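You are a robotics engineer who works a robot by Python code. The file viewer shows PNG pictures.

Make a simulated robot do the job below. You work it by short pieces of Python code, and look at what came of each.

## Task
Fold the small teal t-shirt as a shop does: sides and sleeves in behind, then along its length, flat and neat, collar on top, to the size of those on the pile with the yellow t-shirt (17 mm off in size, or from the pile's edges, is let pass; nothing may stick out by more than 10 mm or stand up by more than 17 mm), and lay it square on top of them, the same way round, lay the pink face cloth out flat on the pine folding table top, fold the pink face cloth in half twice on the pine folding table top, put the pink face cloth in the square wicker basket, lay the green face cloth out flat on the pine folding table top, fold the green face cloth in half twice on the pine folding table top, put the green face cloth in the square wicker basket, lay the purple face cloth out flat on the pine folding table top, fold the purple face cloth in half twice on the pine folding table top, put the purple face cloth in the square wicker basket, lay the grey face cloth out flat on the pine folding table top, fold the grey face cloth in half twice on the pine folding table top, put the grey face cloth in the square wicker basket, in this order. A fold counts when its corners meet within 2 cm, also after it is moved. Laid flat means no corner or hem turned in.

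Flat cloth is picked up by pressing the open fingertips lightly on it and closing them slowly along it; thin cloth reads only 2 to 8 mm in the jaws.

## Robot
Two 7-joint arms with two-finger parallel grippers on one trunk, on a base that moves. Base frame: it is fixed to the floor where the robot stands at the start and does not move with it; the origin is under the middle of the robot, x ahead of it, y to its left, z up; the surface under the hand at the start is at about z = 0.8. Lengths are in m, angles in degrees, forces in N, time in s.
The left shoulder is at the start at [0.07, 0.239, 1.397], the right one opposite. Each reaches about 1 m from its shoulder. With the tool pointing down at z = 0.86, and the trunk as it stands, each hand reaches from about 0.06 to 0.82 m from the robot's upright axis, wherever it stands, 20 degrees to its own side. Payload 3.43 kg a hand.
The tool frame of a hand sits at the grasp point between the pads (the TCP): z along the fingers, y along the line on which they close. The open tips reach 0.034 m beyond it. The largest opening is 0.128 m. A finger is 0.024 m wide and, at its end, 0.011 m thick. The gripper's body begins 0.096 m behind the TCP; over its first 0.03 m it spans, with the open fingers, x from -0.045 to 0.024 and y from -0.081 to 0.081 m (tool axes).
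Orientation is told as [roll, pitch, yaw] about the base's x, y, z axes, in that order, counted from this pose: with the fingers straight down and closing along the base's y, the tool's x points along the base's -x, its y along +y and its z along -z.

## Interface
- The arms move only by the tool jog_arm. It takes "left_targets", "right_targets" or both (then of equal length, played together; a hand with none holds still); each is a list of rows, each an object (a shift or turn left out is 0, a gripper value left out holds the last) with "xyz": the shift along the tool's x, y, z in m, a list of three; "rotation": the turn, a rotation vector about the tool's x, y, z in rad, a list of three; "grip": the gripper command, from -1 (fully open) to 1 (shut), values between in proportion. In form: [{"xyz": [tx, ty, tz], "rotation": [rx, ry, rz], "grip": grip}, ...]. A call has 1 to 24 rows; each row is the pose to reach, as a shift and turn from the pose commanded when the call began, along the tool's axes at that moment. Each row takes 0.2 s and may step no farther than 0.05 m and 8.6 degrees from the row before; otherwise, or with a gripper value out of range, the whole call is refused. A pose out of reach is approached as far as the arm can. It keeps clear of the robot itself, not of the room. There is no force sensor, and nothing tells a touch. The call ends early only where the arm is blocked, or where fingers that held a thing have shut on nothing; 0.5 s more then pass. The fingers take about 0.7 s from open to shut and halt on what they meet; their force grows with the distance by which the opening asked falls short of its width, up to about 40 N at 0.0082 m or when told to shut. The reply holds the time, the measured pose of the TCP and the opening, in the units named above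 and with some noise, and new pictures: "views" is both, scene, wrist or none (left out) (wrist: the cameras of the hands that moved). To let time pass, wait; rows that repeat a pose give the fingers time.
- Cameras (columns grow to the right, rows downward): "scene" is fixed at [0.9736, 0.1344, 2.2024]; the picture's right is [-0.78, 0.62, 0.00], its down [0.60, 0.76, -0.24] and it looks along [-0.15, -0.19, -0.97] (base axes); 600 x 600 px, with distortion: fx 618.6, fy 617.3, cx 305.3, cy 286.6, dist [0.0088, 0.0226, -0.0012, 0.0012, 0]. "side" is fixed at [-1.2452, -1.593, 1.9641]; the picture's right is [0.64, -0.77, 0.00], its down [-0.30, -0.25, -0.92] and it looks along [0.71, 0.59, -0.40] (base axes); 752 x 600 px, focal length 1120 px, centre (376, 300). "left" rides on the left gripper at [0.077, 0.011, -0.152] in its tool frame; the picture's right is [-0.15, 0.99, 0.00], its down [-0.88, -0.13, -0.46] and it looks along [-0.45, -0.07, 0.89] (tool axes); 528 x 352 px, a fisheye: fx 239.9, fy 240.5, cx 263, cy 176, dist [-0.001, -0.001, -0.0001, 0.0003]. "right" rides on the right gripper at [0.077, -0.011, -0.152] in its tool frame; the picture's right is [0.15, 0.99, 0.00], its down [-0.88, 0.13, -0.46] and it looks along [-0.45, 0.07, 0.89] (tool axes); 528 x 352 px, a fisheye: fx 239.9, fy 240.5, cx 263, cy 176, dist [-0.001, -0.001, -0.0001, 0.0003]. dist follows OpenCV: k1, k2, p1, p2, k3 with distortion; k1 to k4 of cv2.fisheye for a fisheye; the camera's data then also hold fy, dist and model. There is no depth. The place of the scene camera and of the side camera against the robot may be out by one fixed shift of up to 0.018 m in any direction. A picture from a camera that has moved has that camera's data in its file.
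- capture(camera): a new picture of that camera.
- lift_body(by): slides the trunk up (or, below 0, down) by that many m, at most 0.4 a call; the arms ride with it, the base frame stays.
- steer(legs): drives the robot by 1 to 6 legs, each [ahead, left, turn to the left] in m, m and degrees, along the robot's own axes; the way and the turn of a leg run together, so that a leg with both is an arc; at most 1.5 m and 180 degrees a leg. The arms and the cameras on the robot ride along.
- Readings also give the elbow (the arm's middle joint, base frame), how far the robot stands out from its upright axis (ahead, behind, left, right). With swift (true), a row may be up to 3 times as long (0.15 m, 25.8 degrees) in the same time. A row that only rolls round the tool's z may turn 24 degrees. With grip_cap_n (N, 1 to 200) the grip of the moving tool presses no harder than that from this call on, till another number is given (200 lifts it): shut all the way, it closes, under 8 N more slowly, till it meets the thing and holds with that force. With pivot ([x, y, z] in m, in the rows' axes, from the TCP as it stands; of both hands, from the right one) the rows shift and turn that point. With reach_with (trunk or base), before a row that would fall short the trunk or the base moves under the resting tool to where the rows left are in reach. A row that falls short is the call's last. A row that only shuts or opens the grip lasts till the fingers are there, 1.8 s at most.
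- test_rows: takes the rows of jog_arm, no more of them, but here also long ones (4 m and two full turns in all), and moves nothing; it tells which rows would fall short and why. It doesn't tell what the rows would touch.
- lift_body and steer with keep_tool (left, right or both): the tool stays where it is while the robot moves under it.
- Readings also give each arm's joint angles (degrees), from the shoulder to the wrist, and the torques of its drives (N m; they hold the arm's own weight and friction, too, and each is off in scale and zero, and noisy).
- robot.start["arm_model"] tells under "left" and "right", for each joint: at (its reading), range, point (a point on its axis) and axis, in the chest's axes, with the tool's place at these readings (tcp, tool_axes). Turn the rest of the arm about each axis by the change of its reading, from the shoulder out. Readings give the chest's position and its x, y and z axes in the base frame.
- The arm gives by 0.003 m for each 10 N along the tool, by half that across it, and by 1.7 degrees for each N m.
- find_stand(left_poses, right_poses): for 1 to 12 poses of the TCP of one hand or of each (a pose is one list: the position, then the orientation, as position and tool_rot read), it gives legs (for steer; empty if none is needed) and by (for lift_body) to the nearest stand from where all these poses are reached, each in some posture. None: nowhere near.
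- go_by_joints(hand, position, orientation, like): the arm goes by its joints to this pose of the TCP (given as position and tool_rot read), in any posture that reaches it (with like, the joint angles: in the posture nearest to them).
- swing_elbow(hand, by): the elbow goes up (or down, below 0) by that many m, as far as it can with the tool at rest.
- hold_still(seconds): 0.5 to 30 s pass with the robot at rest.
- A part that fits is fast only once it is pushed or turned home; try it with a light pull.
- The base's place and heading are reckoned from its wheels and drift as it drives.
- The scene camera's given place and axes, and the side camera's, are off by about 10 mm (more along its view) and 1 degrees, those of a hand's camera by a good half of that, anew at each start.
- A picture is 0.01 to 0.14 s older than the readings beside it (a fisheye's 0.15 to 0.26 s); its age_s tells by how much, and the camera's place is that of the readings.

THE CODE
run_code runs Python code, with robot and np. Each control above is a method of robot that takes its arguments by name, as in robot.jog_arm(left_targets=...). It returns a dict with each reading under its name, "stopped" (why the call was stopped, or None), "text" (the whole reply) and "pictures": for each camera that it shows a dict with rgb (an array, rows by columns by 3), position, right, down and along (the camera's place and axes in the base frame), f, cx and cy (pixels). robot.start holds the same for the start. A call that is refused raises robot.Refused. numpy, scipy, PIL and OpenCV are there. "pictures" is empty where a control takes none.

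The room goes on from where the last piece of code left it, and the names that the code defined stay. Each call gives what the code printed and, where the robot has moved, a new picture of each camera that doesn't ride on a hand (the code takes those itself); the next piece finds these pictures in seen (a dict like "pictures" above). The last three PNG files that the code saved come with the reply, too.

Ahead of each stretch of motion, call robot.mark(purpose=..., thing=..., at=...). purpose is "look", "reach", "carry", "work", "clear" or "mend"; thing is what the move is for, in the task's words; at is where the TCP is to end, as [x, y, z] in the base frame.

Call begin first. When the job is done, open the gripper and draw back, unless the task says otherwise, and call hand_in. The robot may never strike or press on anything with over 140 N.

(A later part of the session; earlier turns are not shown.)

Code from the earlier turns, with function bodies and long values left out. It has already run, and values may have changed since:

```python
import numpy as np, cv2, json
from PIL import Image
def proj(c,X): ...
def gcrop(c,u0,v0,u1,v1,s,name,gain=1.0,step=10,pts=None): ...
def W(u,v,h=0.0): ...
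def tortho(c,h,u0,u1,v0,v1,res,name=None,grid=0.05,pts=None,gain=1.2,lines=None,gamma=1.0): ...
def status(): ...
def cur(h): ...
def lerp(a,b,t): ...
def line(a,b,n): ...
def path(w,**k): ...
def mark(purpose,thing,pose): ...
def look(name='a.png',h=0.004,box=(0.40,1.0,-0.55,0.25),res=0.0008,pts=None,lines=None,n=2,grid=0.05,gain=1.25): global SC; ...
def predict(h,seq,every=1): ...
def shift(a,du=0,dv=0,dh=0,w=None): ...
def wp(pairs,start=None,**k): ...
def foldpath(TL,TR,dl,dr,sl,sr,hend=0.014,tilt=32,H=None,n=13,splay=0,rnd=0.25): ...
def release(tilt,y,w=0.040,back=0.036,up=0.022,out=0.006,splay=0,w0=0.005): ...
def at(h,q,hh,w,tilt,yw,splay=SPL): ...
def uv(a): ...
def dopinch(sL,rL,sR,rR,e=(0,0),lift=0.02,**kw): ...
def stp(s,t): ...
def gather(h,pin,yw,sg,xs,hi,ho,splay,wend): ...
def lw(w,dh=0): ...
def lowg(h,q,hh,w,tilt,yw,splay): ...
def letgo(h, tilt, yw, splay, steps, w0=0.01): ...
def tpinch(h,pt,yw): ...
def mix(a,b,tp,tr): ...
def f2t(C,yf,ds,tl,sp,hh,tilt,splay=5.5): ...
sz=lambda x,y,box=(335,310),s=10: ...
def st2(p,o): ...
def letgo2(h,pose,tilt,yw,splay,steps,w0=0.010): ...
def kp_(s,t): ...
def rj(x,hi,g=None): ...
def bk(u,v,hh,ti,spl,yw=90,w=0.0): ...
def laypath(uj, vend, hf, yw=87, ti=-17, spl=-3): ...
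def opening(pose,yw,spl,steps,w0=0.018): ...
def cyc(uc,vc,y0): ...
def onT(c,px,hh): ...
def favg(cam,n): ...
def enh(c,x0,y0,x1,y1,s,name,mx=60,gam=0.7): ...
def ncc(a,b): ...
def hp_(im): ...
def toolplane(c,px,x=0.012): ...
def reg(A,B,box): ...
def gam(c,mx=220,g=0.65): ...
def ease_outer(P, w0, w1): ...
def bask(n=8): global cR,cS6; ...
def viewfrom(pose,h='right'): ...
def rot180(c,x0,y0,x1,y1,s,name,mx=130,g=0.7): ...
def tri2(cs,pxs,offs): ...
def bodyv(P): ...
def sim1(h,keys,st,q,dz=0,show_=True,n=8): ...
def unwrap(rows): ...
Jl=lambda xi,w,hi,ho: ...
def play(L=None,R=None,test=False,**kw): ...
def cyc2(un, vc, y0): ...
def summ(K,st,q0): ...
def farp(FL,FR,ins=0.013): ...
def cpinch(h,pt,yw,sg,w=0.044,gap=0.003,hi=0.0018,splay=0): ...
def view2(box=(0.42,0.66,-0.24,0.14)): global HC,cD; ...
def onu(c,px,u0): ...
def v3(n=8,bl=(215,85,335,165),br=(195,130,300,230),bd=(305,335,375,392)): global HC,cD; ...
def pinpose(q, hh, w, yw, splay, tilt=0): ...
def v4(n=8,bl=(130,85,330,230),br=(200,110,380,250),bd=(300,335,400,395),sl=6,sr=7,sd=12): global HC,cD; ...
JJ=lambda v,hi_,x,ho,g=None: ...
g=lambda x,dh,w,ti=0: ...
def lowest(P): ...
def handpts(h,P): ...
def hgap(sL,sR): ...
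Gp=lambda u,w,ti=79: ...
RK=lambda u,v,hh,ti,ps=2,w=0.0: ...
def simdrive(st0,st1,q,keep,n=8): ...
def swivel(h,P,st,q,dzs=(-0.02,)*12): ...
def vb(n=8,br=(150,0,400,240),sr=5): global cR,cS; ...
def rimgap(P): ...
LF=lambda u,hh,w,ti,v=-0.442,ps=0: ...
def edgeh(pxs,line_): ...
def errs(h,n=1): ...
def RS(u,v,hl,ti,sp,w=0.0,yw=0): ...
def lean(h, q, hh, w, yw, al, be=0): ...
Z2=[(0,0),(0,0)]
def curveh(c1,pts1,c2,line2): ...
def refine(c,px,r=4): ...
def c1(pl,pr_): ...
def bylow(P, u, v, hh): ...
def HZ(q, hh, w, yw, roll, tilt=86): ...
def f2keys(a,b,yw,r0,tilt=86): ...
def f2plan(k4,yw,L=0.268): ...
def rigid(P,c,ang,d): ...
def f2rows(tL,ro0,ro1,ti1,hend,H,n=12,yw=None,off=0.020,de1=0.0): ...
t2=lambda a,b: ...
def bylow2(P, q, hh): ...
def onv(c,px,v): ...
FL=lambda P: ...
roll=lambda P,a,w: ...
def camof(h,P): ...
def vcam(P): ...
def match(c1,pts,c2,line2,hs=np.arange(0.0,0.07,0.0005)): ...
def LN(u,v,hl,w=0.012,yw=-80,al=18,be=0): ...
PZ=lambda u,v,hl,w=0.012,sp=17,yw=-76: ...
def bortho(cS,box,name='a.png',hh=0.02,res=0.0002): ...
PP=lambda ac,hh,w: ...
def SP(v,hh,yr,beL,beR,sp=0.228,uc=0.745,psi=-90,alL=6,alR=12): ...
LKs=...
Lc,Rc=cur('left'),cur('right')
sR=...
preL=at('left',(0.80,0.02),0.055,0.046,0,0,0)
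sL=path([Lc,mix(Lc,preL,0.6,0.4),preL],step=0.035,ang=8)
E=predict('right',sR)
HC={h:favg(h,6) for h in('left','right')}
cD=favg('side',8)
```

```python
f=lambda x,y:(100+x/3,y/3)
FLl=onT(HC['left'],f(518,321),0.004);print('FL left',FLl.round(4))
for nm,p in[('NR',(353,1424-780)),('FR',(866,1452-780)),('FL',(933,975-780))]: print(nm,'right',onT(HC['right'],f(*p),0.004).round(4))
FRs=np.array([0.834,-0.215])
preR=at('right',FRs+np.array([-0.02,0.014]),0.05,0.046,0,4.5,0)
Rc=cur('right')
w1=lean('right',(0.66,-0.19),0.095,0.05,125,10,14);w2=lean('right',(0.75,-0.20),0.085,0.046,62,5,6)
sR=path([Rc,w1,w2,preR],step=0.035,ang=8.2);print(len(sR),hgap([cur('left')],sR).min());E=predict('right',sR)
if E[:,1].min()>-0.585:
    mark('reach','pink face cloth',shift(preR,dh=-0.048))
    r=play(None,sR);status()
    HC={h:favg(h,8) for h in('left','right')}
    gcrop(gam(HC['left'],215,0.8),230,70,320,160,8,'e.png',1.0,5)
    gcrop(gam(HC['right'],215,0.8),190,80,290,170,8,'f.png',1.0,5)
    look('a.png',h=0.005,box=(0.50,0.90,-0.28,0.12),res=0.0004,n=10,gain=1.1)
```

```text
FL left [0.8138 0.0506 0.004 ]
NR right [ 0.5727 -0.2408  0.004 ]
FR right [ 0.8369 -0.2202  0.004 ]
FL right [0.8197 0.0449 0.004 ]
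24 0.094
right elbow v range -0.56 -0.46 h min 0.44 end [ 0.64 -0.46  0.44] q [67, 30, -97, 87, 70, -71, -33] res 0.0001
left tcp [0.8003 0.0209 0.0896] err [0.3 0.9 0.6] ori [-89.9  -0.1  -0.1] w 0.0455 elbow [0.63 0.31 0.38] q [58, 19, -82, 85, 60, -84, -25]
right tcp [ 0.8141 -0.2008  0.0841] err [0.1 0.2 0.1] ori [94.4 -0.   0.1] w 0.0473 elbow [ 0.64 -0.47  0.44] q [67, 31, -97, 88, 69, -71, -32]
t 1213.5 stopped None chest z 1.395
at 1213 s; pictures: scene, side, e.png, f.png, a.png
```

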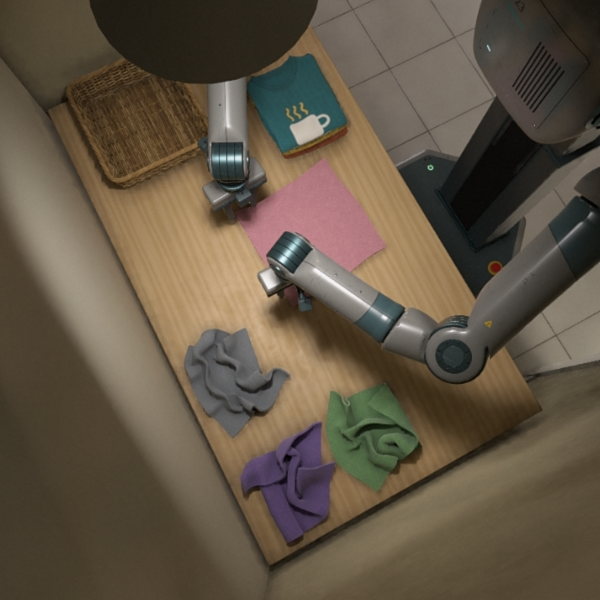

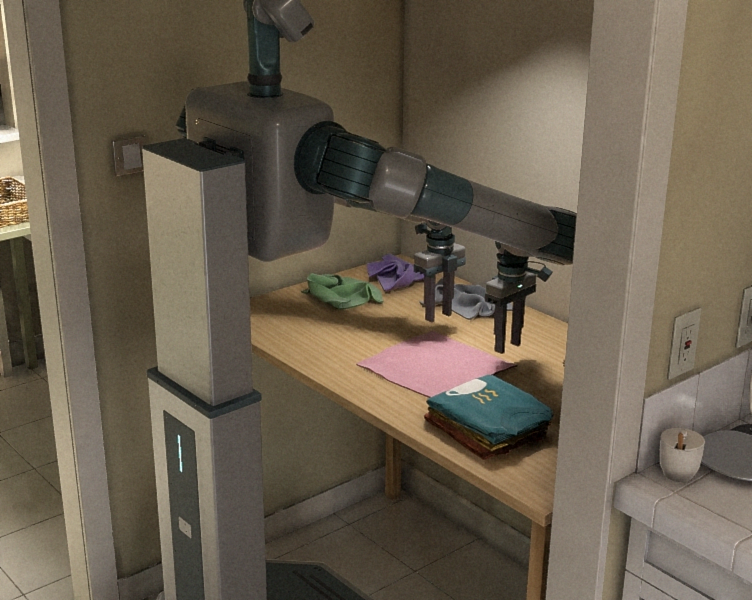

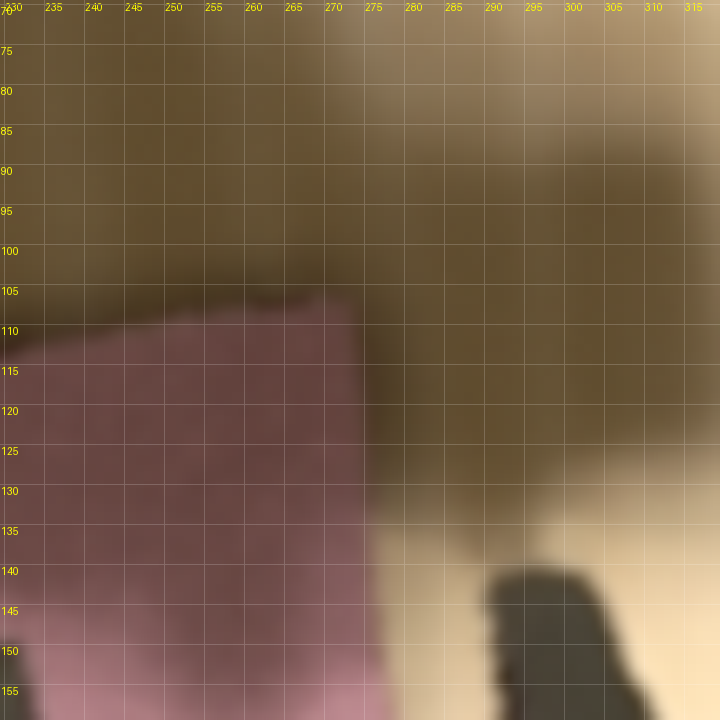

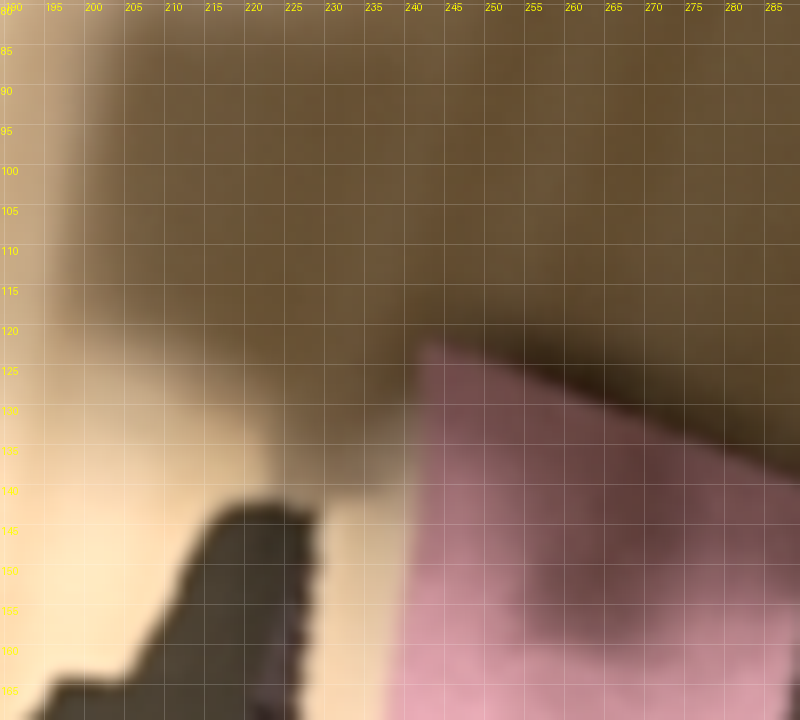

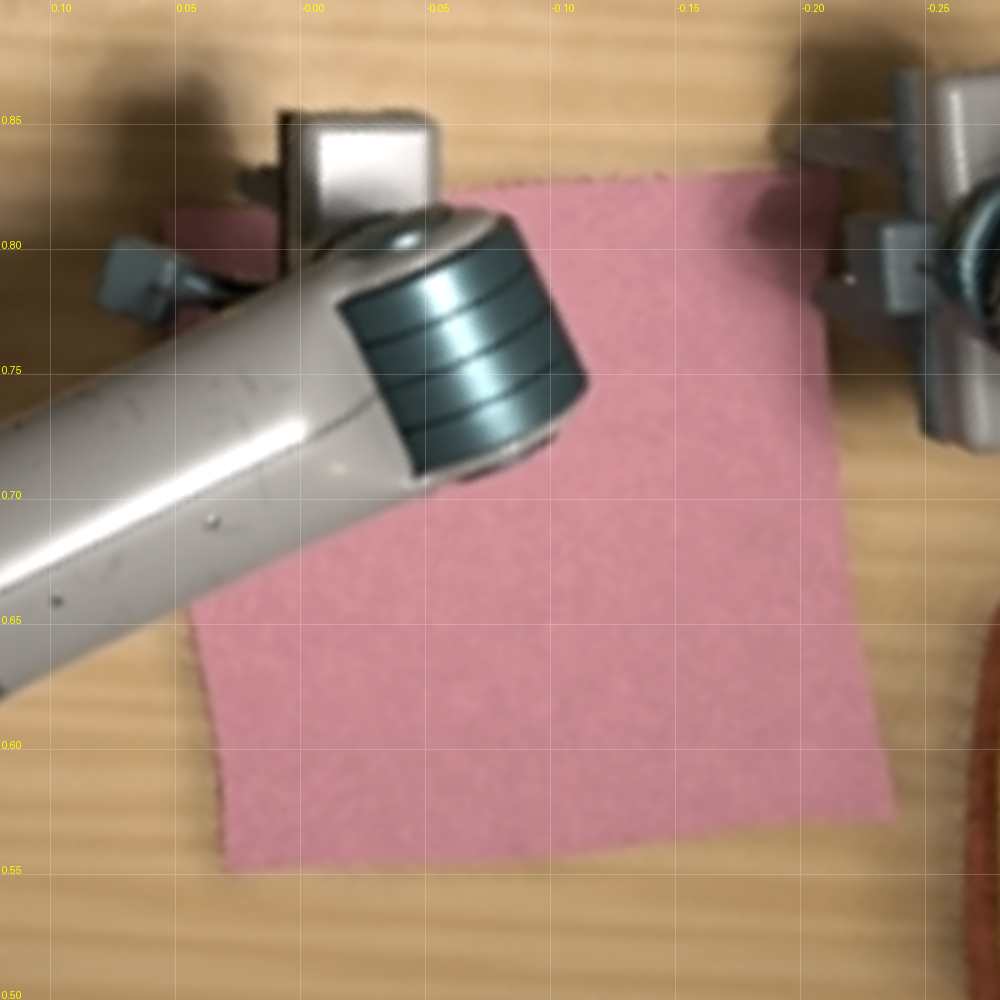

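```python
FL_=onT(HC['left'],(273.7,107),0.0045);FL2=onT(HC['left'],(275.7,135),0.0045)
FR_=onT(HC['right'],(241.8,122),0.0045);FR2=onT(HC['right'],(240,150),0.0045)
print(FL_.round(4),FL2.round(4),FR_.round(4),FR2.round(4))
NL=np.array([0.551,0.030,0.004]);NR=np.array([0.5715,-0.2385,0.004])
for h,X in(('left',NL),('right',NR)): print(h,proj(HC[h],W(*X)).round(1))
yl=np.degrees(np.arctan2(*((FL_-FL2)[[1,0]])))-90;yr=np.degrees(np.arctan2(*((FR2-FR_)[[1,0]])))-90;print(yl,yr)
gcrop(gam(HC['left'],215,0.8),30,150,110,230,8,'e.png',1.0,5)
gcrop(gam(HC['right'],215,0.8),420,140,500,220,8,'f.png',1.0,5)
```

```text
[0.8147 0.0506 0.0045] [0.8129 0.0218 0.0045] [ 0.8332 -0.2186  0.0045] [ 0.8293 -0.1905  0.0045]
left [[ 78.1 164.8]]
right [[450.  164.4]]
-3.590479189105878 8.012956298291343
at 1213 s; pictures: e.png, f.png
```

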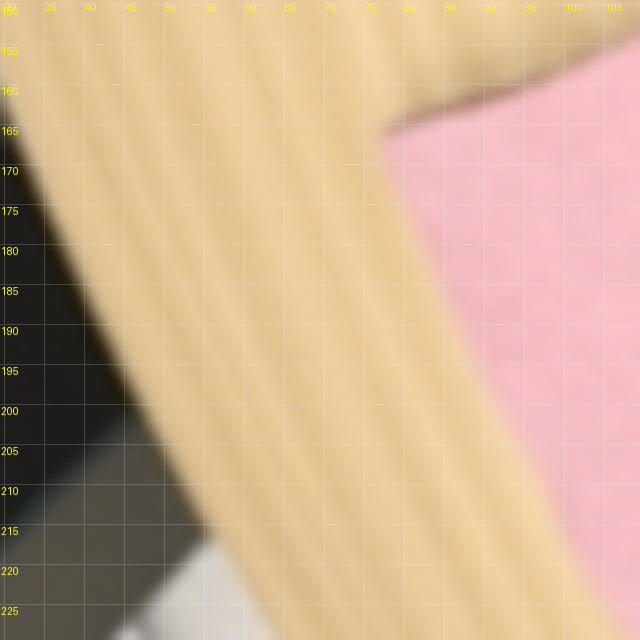

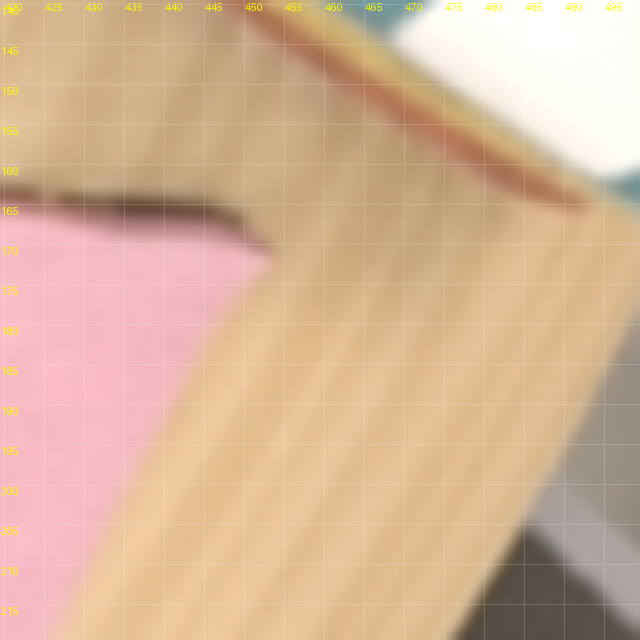

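```python
ptL=FL_[:2]+uv(-90-2)*0.0145;ptR=FR_[:2]+uv(97)*0.0145+np.array([0.001,0])
sL0,rL,pL=cpinch('left',ptL,0,1);sR0,rR,pR=cpinch('right',ptR,7,1)
r=dopinch(sL0,rL,sR0,rR,e=(-0.004,0),lift=0.02,grip_cap_n=20);status()
HC={h:favg(h,8) for h in('left','right')};cD=favg('side',8)
gcrop(gam(HC['left'],215,0.7),190,90,330,210,6,'e.png',1.0,10)
gcrop(gam(HC['right'],215,0.7),190,90,330,210,6,'f.png',1.0,10)
gcrop(gam(cD,215,0.8),350,290,530,400,6,'d.png',1.0,10)
```

```text
w 0.0046 0.0049 None
left tcp [0.7771 0.0369 0.0551] err [ 0.7  0.8 -0. ] ori [-90.    0.1   7.9] w 0.0046 elbow [0.62 0.31 0.37] q [56, 19, -83, 80, 65, -84, -30]
right tcp [ 0.7946 -0.2085  0.0548] err [-0.3 -0.2 -0.3] ori [97.  -1.   7.8] w 0.0049 elbow [ 0.64 -0.45  0.42] q [64, 29, -96, 82, 75, -74, -40]
t 1218.3 stopped None chest z 1.3957
at 1218 s; pictures: scene, side, e.png, f.png, d.png
```

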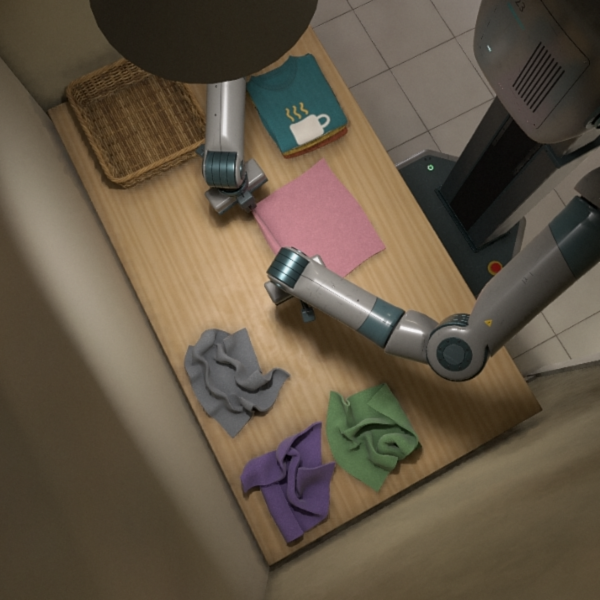

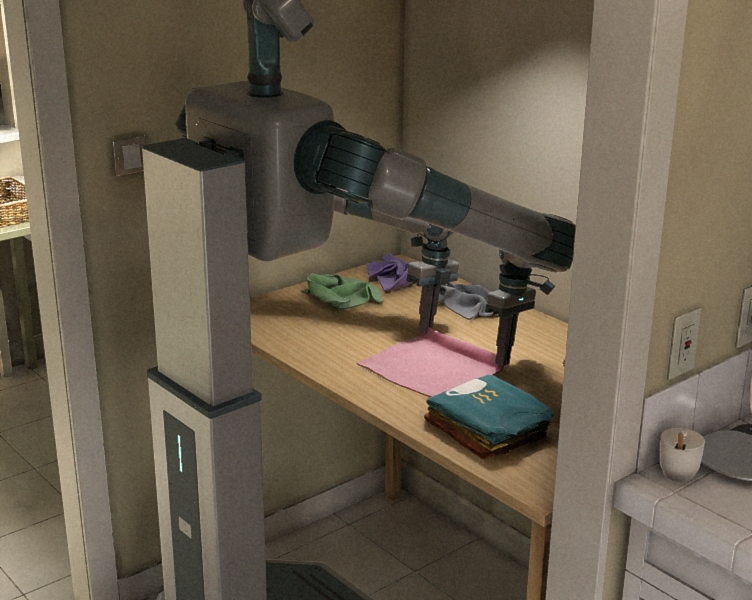

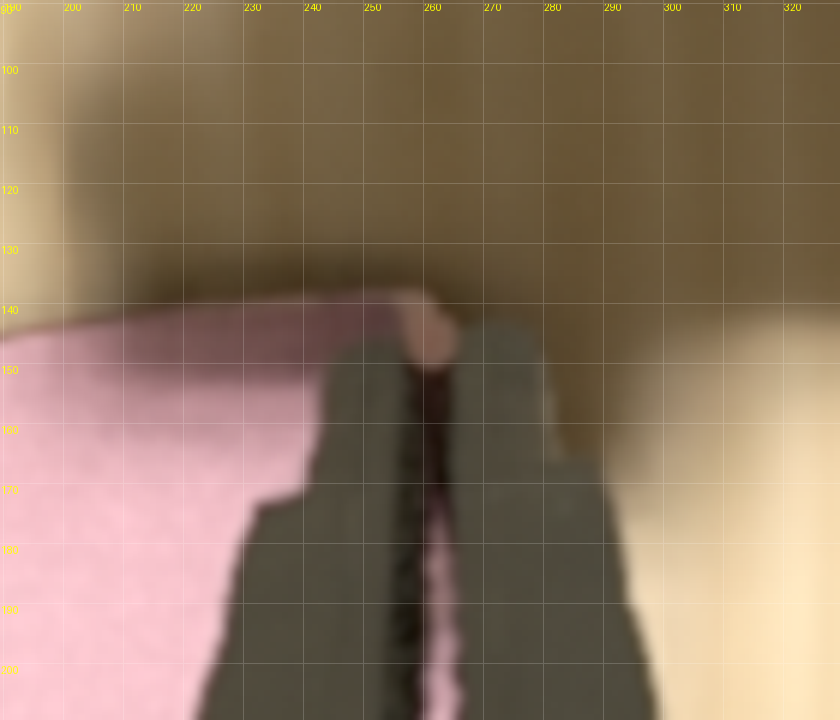

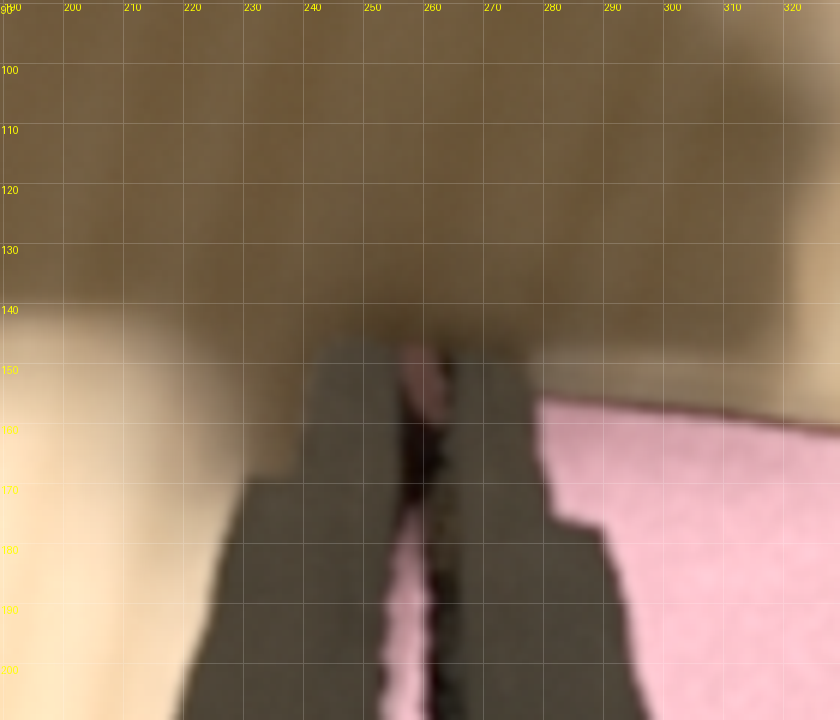

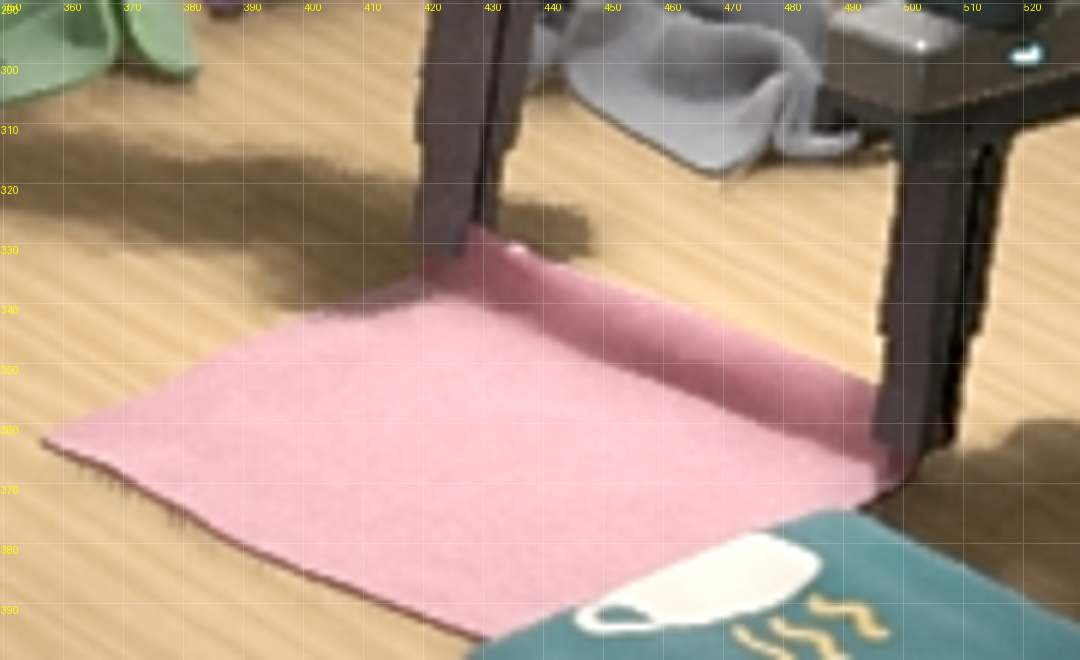

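```python
(sL,sR),y1=foldpath(NL,NR,0.036,0.032,0.016,0.009,0.023,tilt=32,H=0.066,n=12)
EL=predict('left',sL);ER=predict('right',sR);print(hgap(sL,sR).min())
if EL[:,1].max()<0.465 and ER[:,1].min()>-0.585:
    mark('work','pink face cloth',sL[-1])
    r=play(sL,sR,grip_cap_n=30);status()
    HC={h:favg(h,10) for h in('left','right')};cS=favg('scene',24)
    tortho(gam(cS,215,1.0),0.010,0.52,0.76,-0.28,0.08,0.0003,'a.png',gain=1.0,grid=0.01)
    gcrop(gam(HC['left'],215,0.75),190,100,400,210,5,'e.png',1.0,10)
    gcrop(gam(HC['right'],215,0.75),120,100,330,210,5,'f.png',1.0,10)
```

```text
yaw 4.4 targets {'left': array([0.58811358, 0.01678706]), 'right': array([ 0.60272198, -0.22709001])} H 0.066
left elbow v range 0.33 0.36 h min 0.28 end [0.53 0.33 0.28] q [40, 22, -106, 123, 2, -102, 19] res 0.0
right elbow v range -0.56 -0.47 h min 0.35 end [ 0.5  -0.56  0.35] q [42, 45, -109, 130, -4, -82, 11] res 0.0
0.145
left tcp [0.5698 0.0157 0.0516] err [-0.3  0.2 -0.2] ori [-86.4   2.1 -31.8] w 0.0041 elbow [0.53 0.33 0.28] q [39, 22, -106, 123, 1, -102, 18]
right tcp [ 0.5841 -0.2288  0.0521] err [-0.6 -0.3  0.3] ori [ 93.8   2.6 -31.8] w 0.0043 elbow [ 0.5  -0.56  0.35] q [43, 45, -110, 131, -4, -82, 11]
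t 1221.7 stopped None chest z 1.3963
at 1222 s; pictures: scene, side, a.png, e.png, f.png
```

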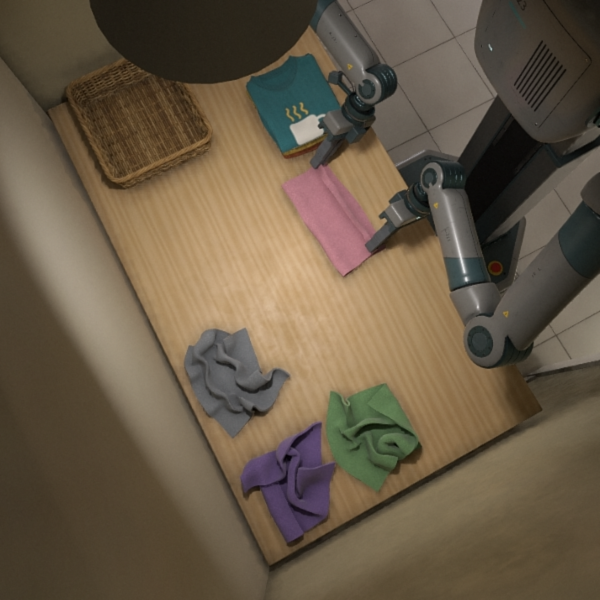

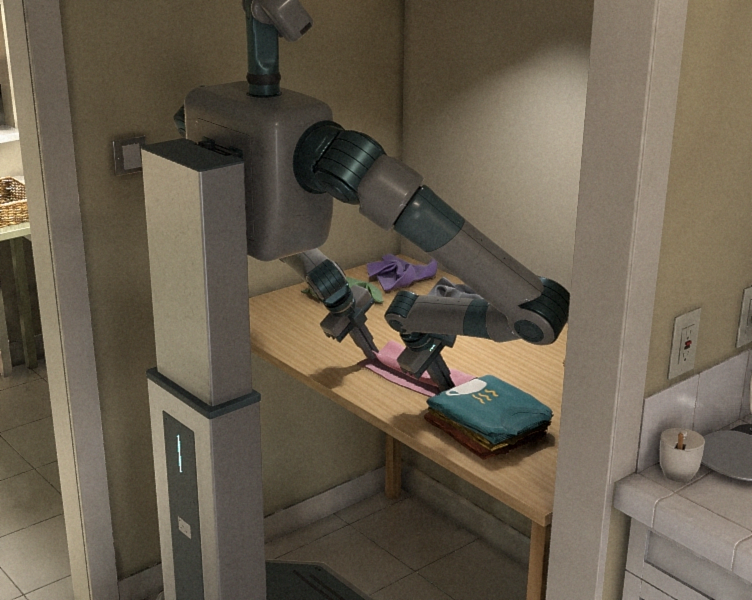

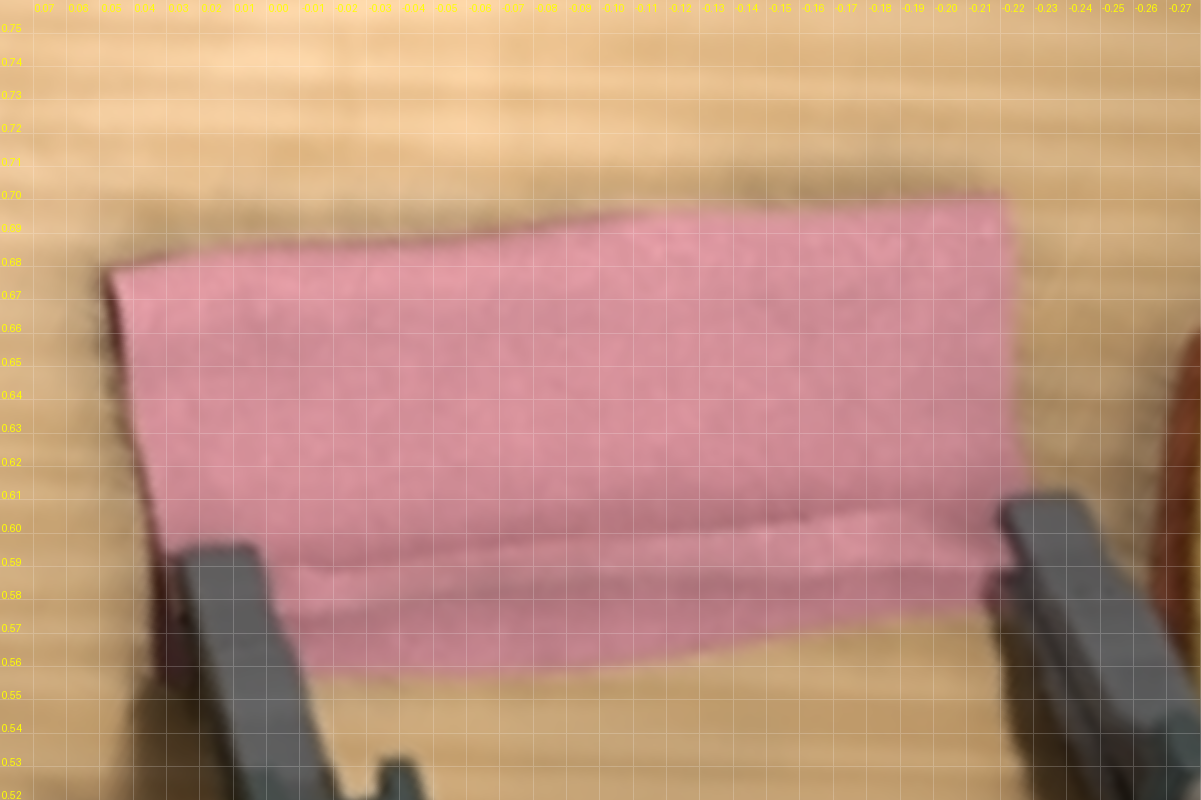

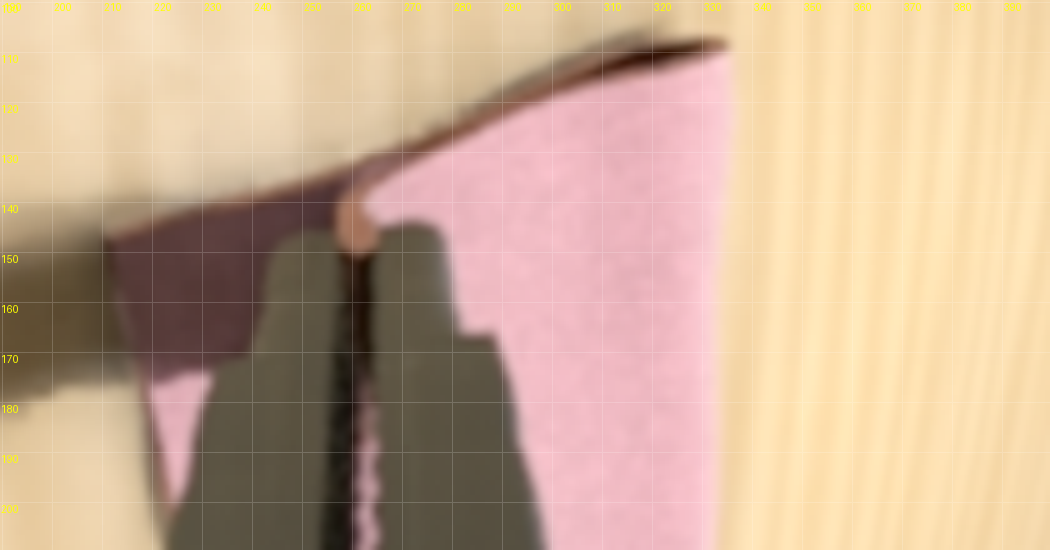

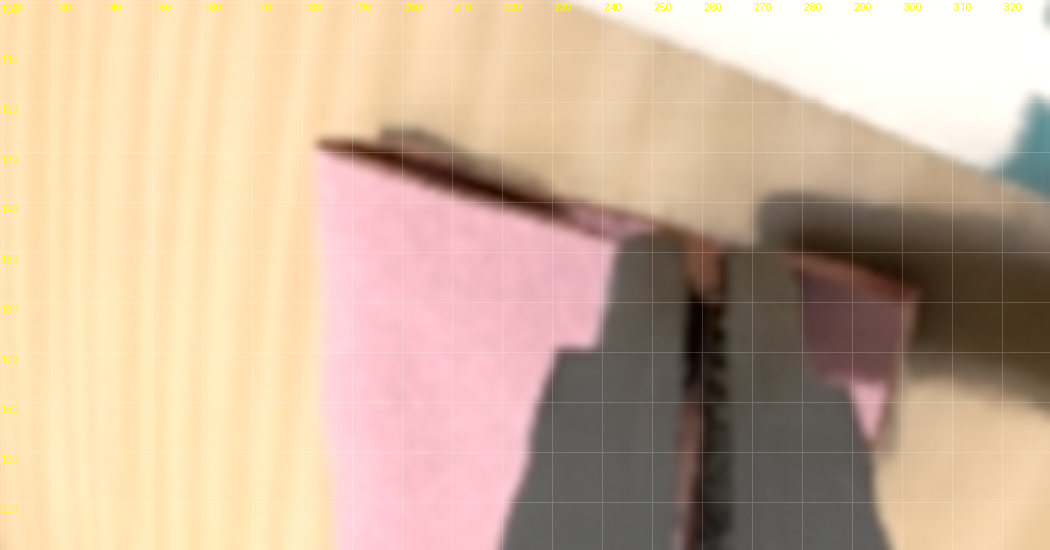

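```python
print('L bottom corner',onT(HC['left'],(211,147),0.004).round(4),'edge',onT(HC['left'],(262,132),0.004).round(4),'clamp edge',onT(HC['left'],(260,138.5),0.024).round(4),'crease',onT(HC['left'],(335.5,108.5),0.012).round(4))
print('R bottom corner',onT(HC['right'],(303,157.5),0.007).round(4),'edge',onT(HC['right'],(255,145),0.004).round(4),'clamp edge',onT(HC['right'],(260,148),0.024).round(4),'crease',onT(HC['right'],(182.5,128.5),0.012).round(4))
e1=uv(y1);e2=uv(y1+90)
Lc,Rc=cur('left'),cur('right')
R1=shift(Rc,*(-e1*0.008))
sL=[Lc,Lc];sR=[lerp(Rc,R1,0.55),R1]
r=play(sL,sR)
cS=favg('scene',24)
tortho(gam(cS,215,1.0),0.010,0.52,0.76,-0.28,0.08,0.0003,'a.png',gain=1.0,grid=0.01)
HC={h:favg(h,8) for h in('left','right')}
gcrop(gam(HC['right'],215,0.75),120,100,330,210,5,'f.png',1.0,10)
```

```text
L bottom corner [0.5511 0.031  0.004 ] edge [0.5992 0.0327 0.004 ] clamp edge [0.5854 0.034  0.024 ] crease [0.6854 0.043  0.012 ]
R bottom corner [ 0.5718 -0.2412  0.007 ] edge [ 0.6176 -0.232   0.004 ] clamp edge [ 0.6016 -0.2408  0.024 ] crease [ 0.7037 -0.2189  0.012 ]
at 1223 s; pictures: scene, side, a.png, f.png
```

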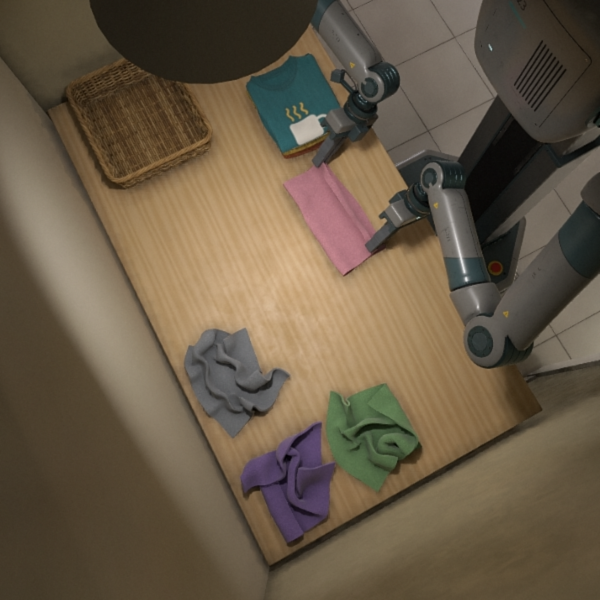

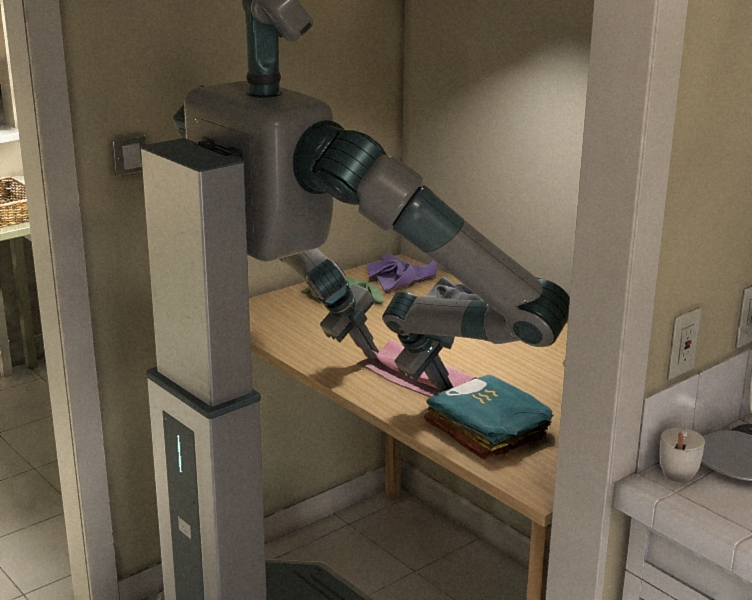

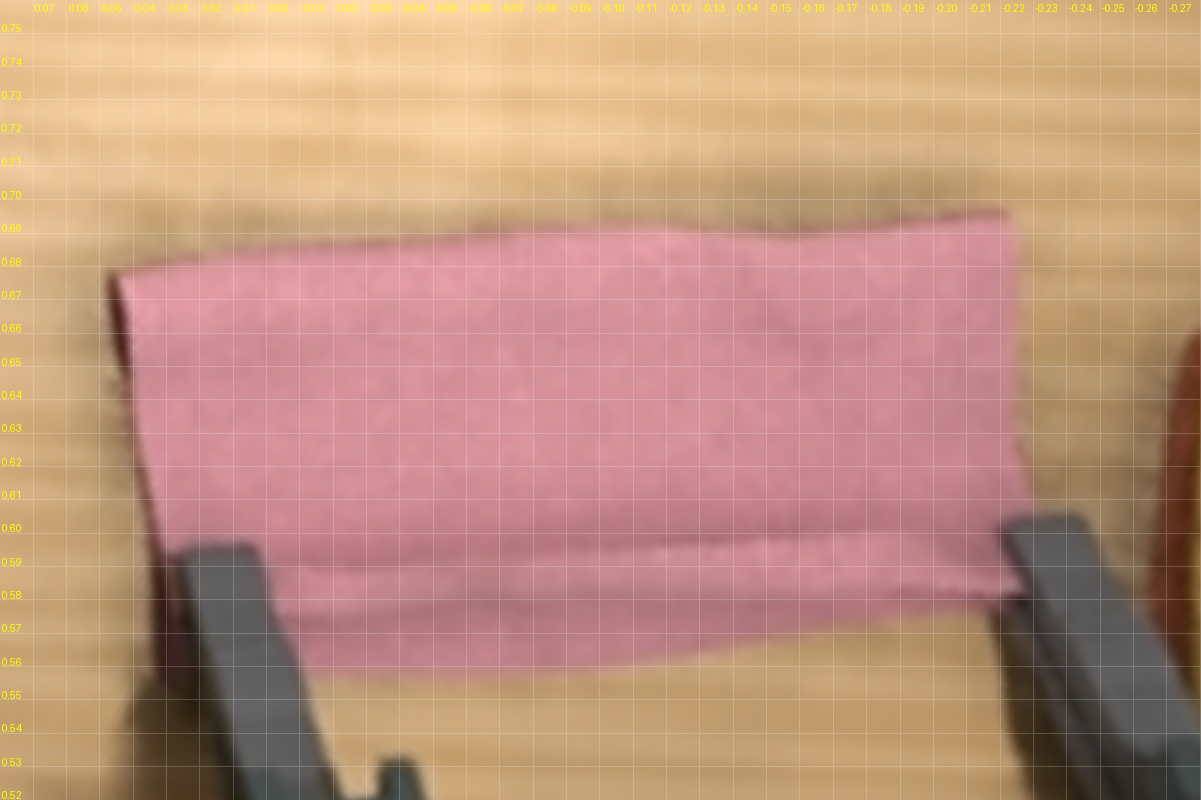

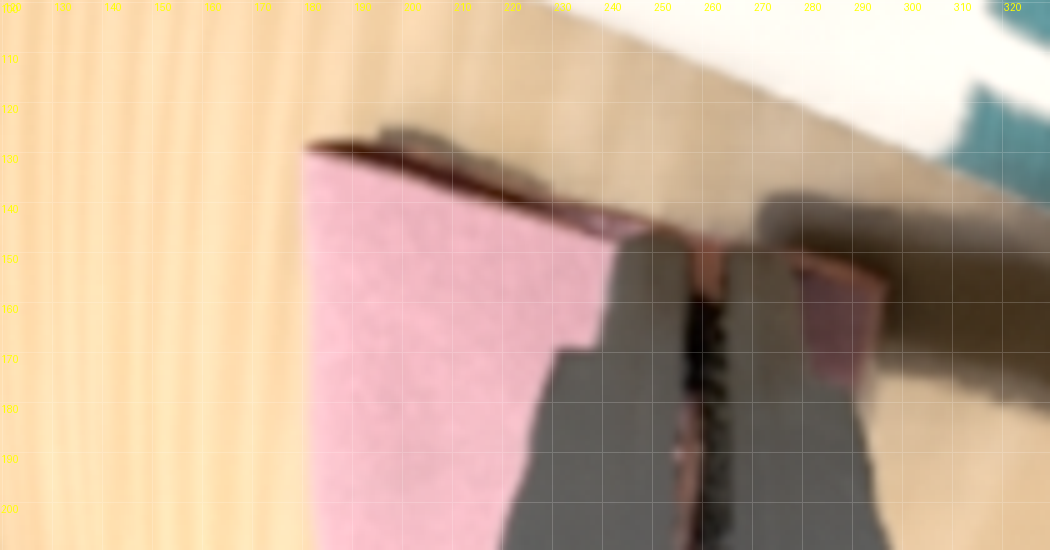

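```python
Lc,Rc=cur('left'),cur('right')
L2=shift(Lc,*(e1*0.003),-0.0085);R2=shift(Rc,*(e1*0.002),-0.0085)
r=play(line(Lc,L2,2),line(Rc,R2,2))
relL,relR=release(32,y1,w=0.044,back=0.042,up=0.020,out=0.002)
EL=predict('left',relL);ER=predict('right',relR)
mark('clear','pink face cloth',relL[-1])
r=play(relL,relR);status()
HC={h:favg(h,10) for h in('left','right')};cS=favg('scene',24)
tortho(gam(cS,215,1.0),0.008,0.52,0.76,-0.28,0.08,0.0003,'a.png',gain=1.0,grid=0.01)
gcrop(gam(HC['left'],200,0.75),210,100,330,200,8,'e.png',1.0,5)
gcrop(gam(HC['right'],200,0.75),190,100,310,200,8,'f.png',1.0,5)
```

```text
left elbow v range 0.33 0.34 h min 0.27 end [0.53 0.33 0.28] q [39, 21, -105, 130, 2, -110, 18] res 0.0001
right elbow v range -0.57 -0.56 h min 0.35 end [ 0.49 -0.57  0.36] q [42, 47, -110, 139, -5, -89, 10] res 0.0001
left tcp [0.5471 0.016  0.0936] err [-0.5  0.3 -0.1] ori [-86.5   2.2 -31.9] w 0.0438 elbow [0.53 0.33 0.27] q [39, 21, -106, 131, 2, -110, 18]
right tcp [ 0.5541 -0.2329  0.0935] err [ 0.5 -0.1 -0.2] ori [ 93.7   2.7 -31.9] w 0.0441 elbow [ 0.49 -0.57  0.36] q [42, 47, -110, 139, -6, -90, 11]
t 1226.4 stopped None chest z 1.396
at 1226 s; pictures: scene, side, a.png, e.png, f.png
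```

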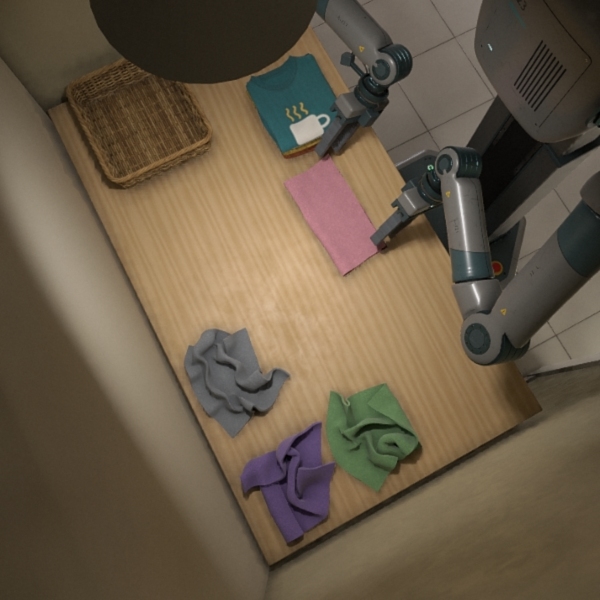

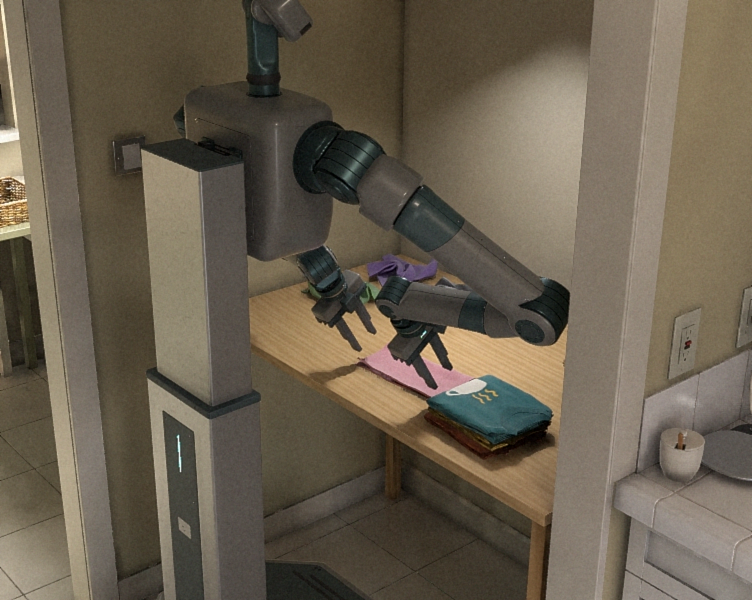

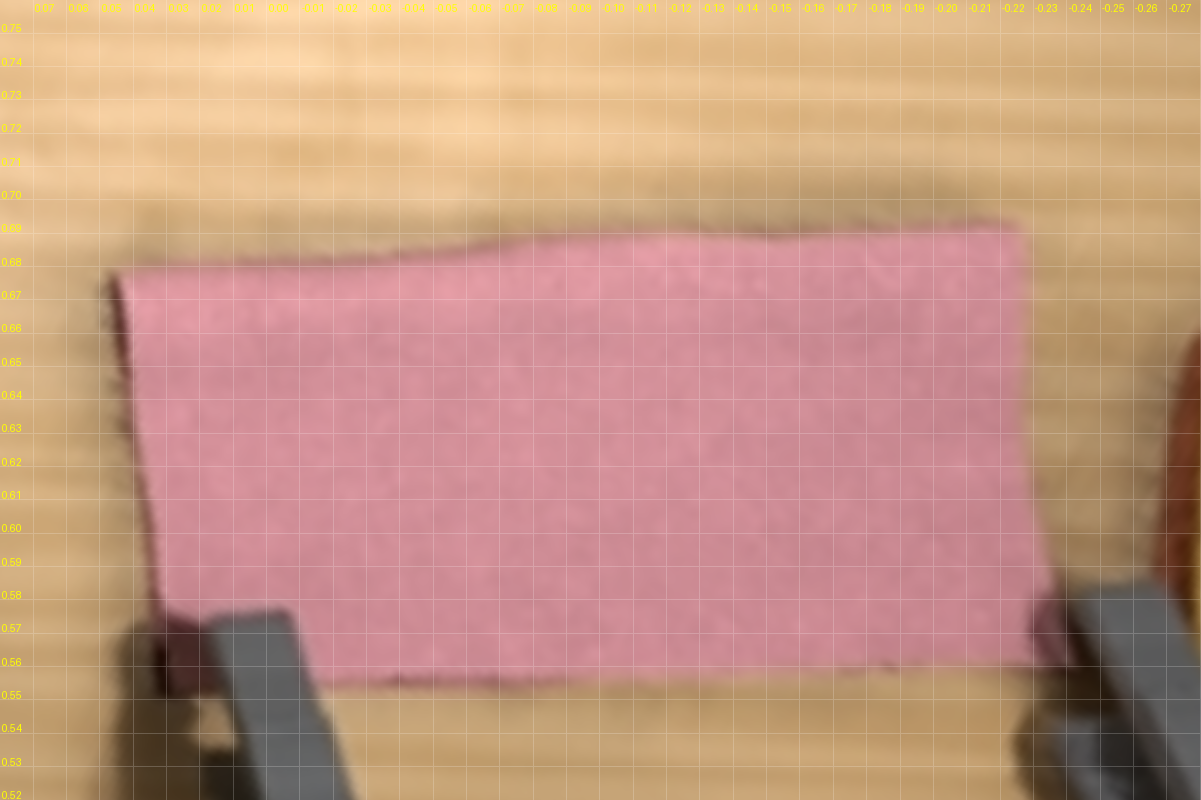

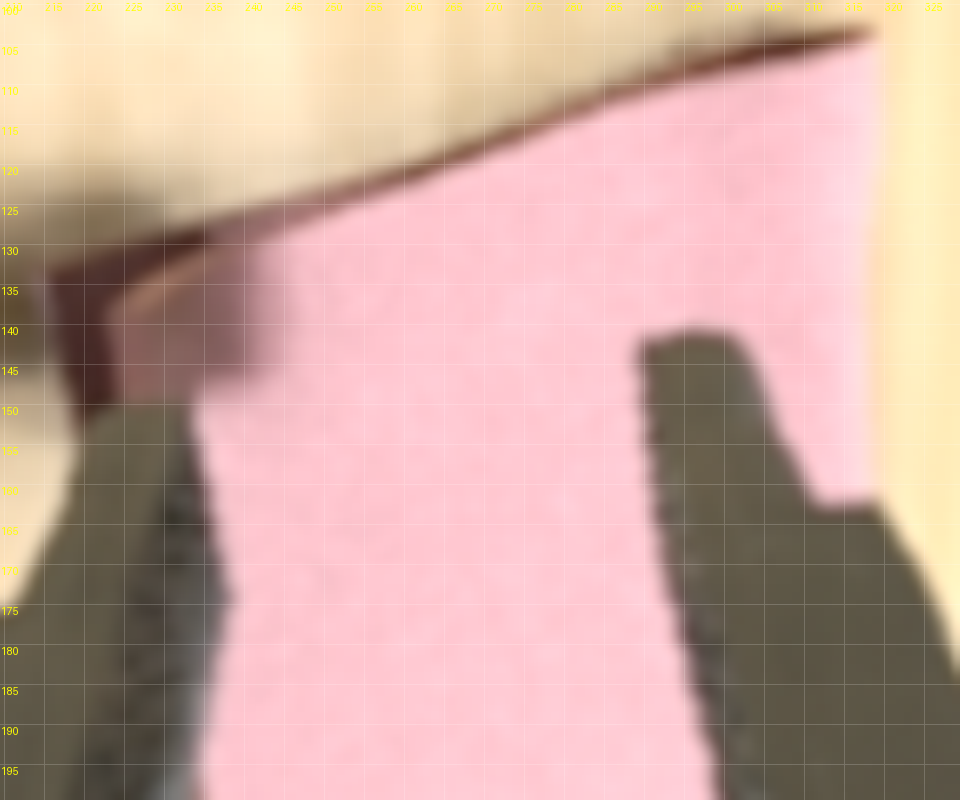

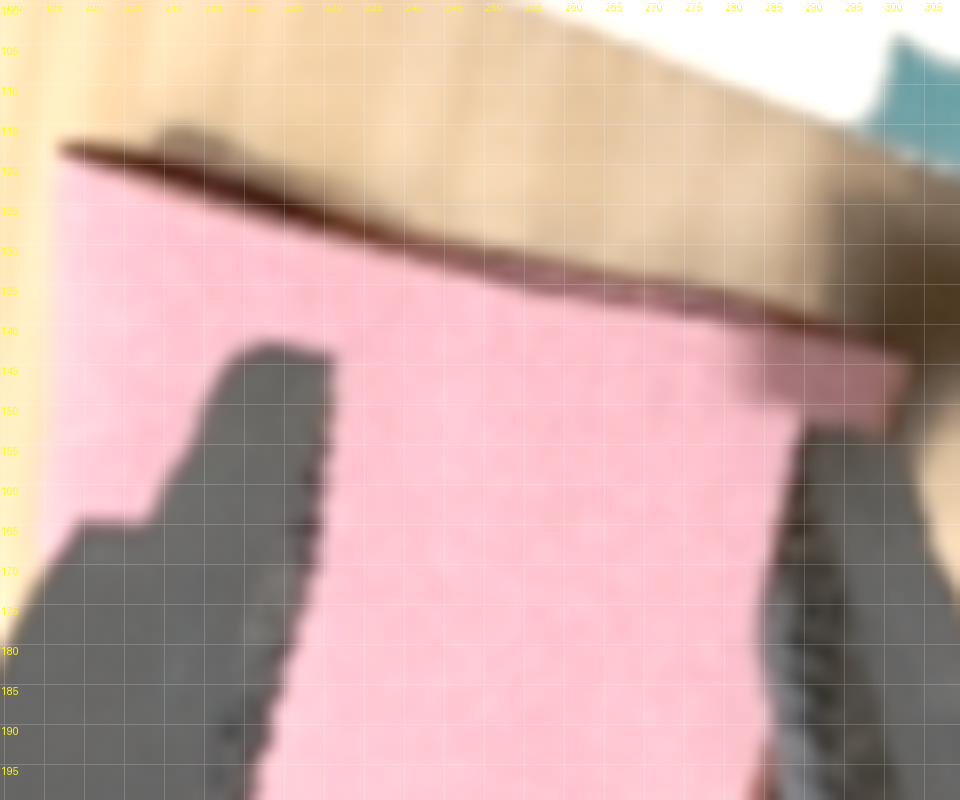

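```python
print('L bottom',onT(HC['left'],(215.5,133),0.004).round(4),'top',[onT(HC['left'],(222,138),h_).round(4) for h_ in(0.009,0.014)])
print('R top',onT(HC['right'],(303,144),0.008).round(4),'prev bottom (0.5718,-0.2412)')
print('crease L',onT(HC['left'],(319,103.5),0.012).round(4),'R',onT(HC['right'],(196.5,118),0.012).round(4))
cD=favg('side',20);gcrop(gam(cD,215,0.9),345,335,480,400,9,'d.png',1.0,10)
print(tri2([HC['left'],cS],[(222,138),proj(cS,W(0.5565,0.029,0.008))[0]],Z2))
```

```text
L bottom [0.548  0.0309 0.004 ] top [array([0.5522, 0.0257, 0.009 ]), array([0.5504, 0.0271, 0.014 ])]
R top [ 0.5576 -0.241   0.008 ] prev bottom (0.5718,-0.2412)
crease L [0.6792 0.0422 0.012 ] R [ 0.6955 -0.2213  0.012 ]
(array([0.5547, 0.0259, 0.0026]), [0.002, 0.002])
at 1226 s; pictures: d.png
```

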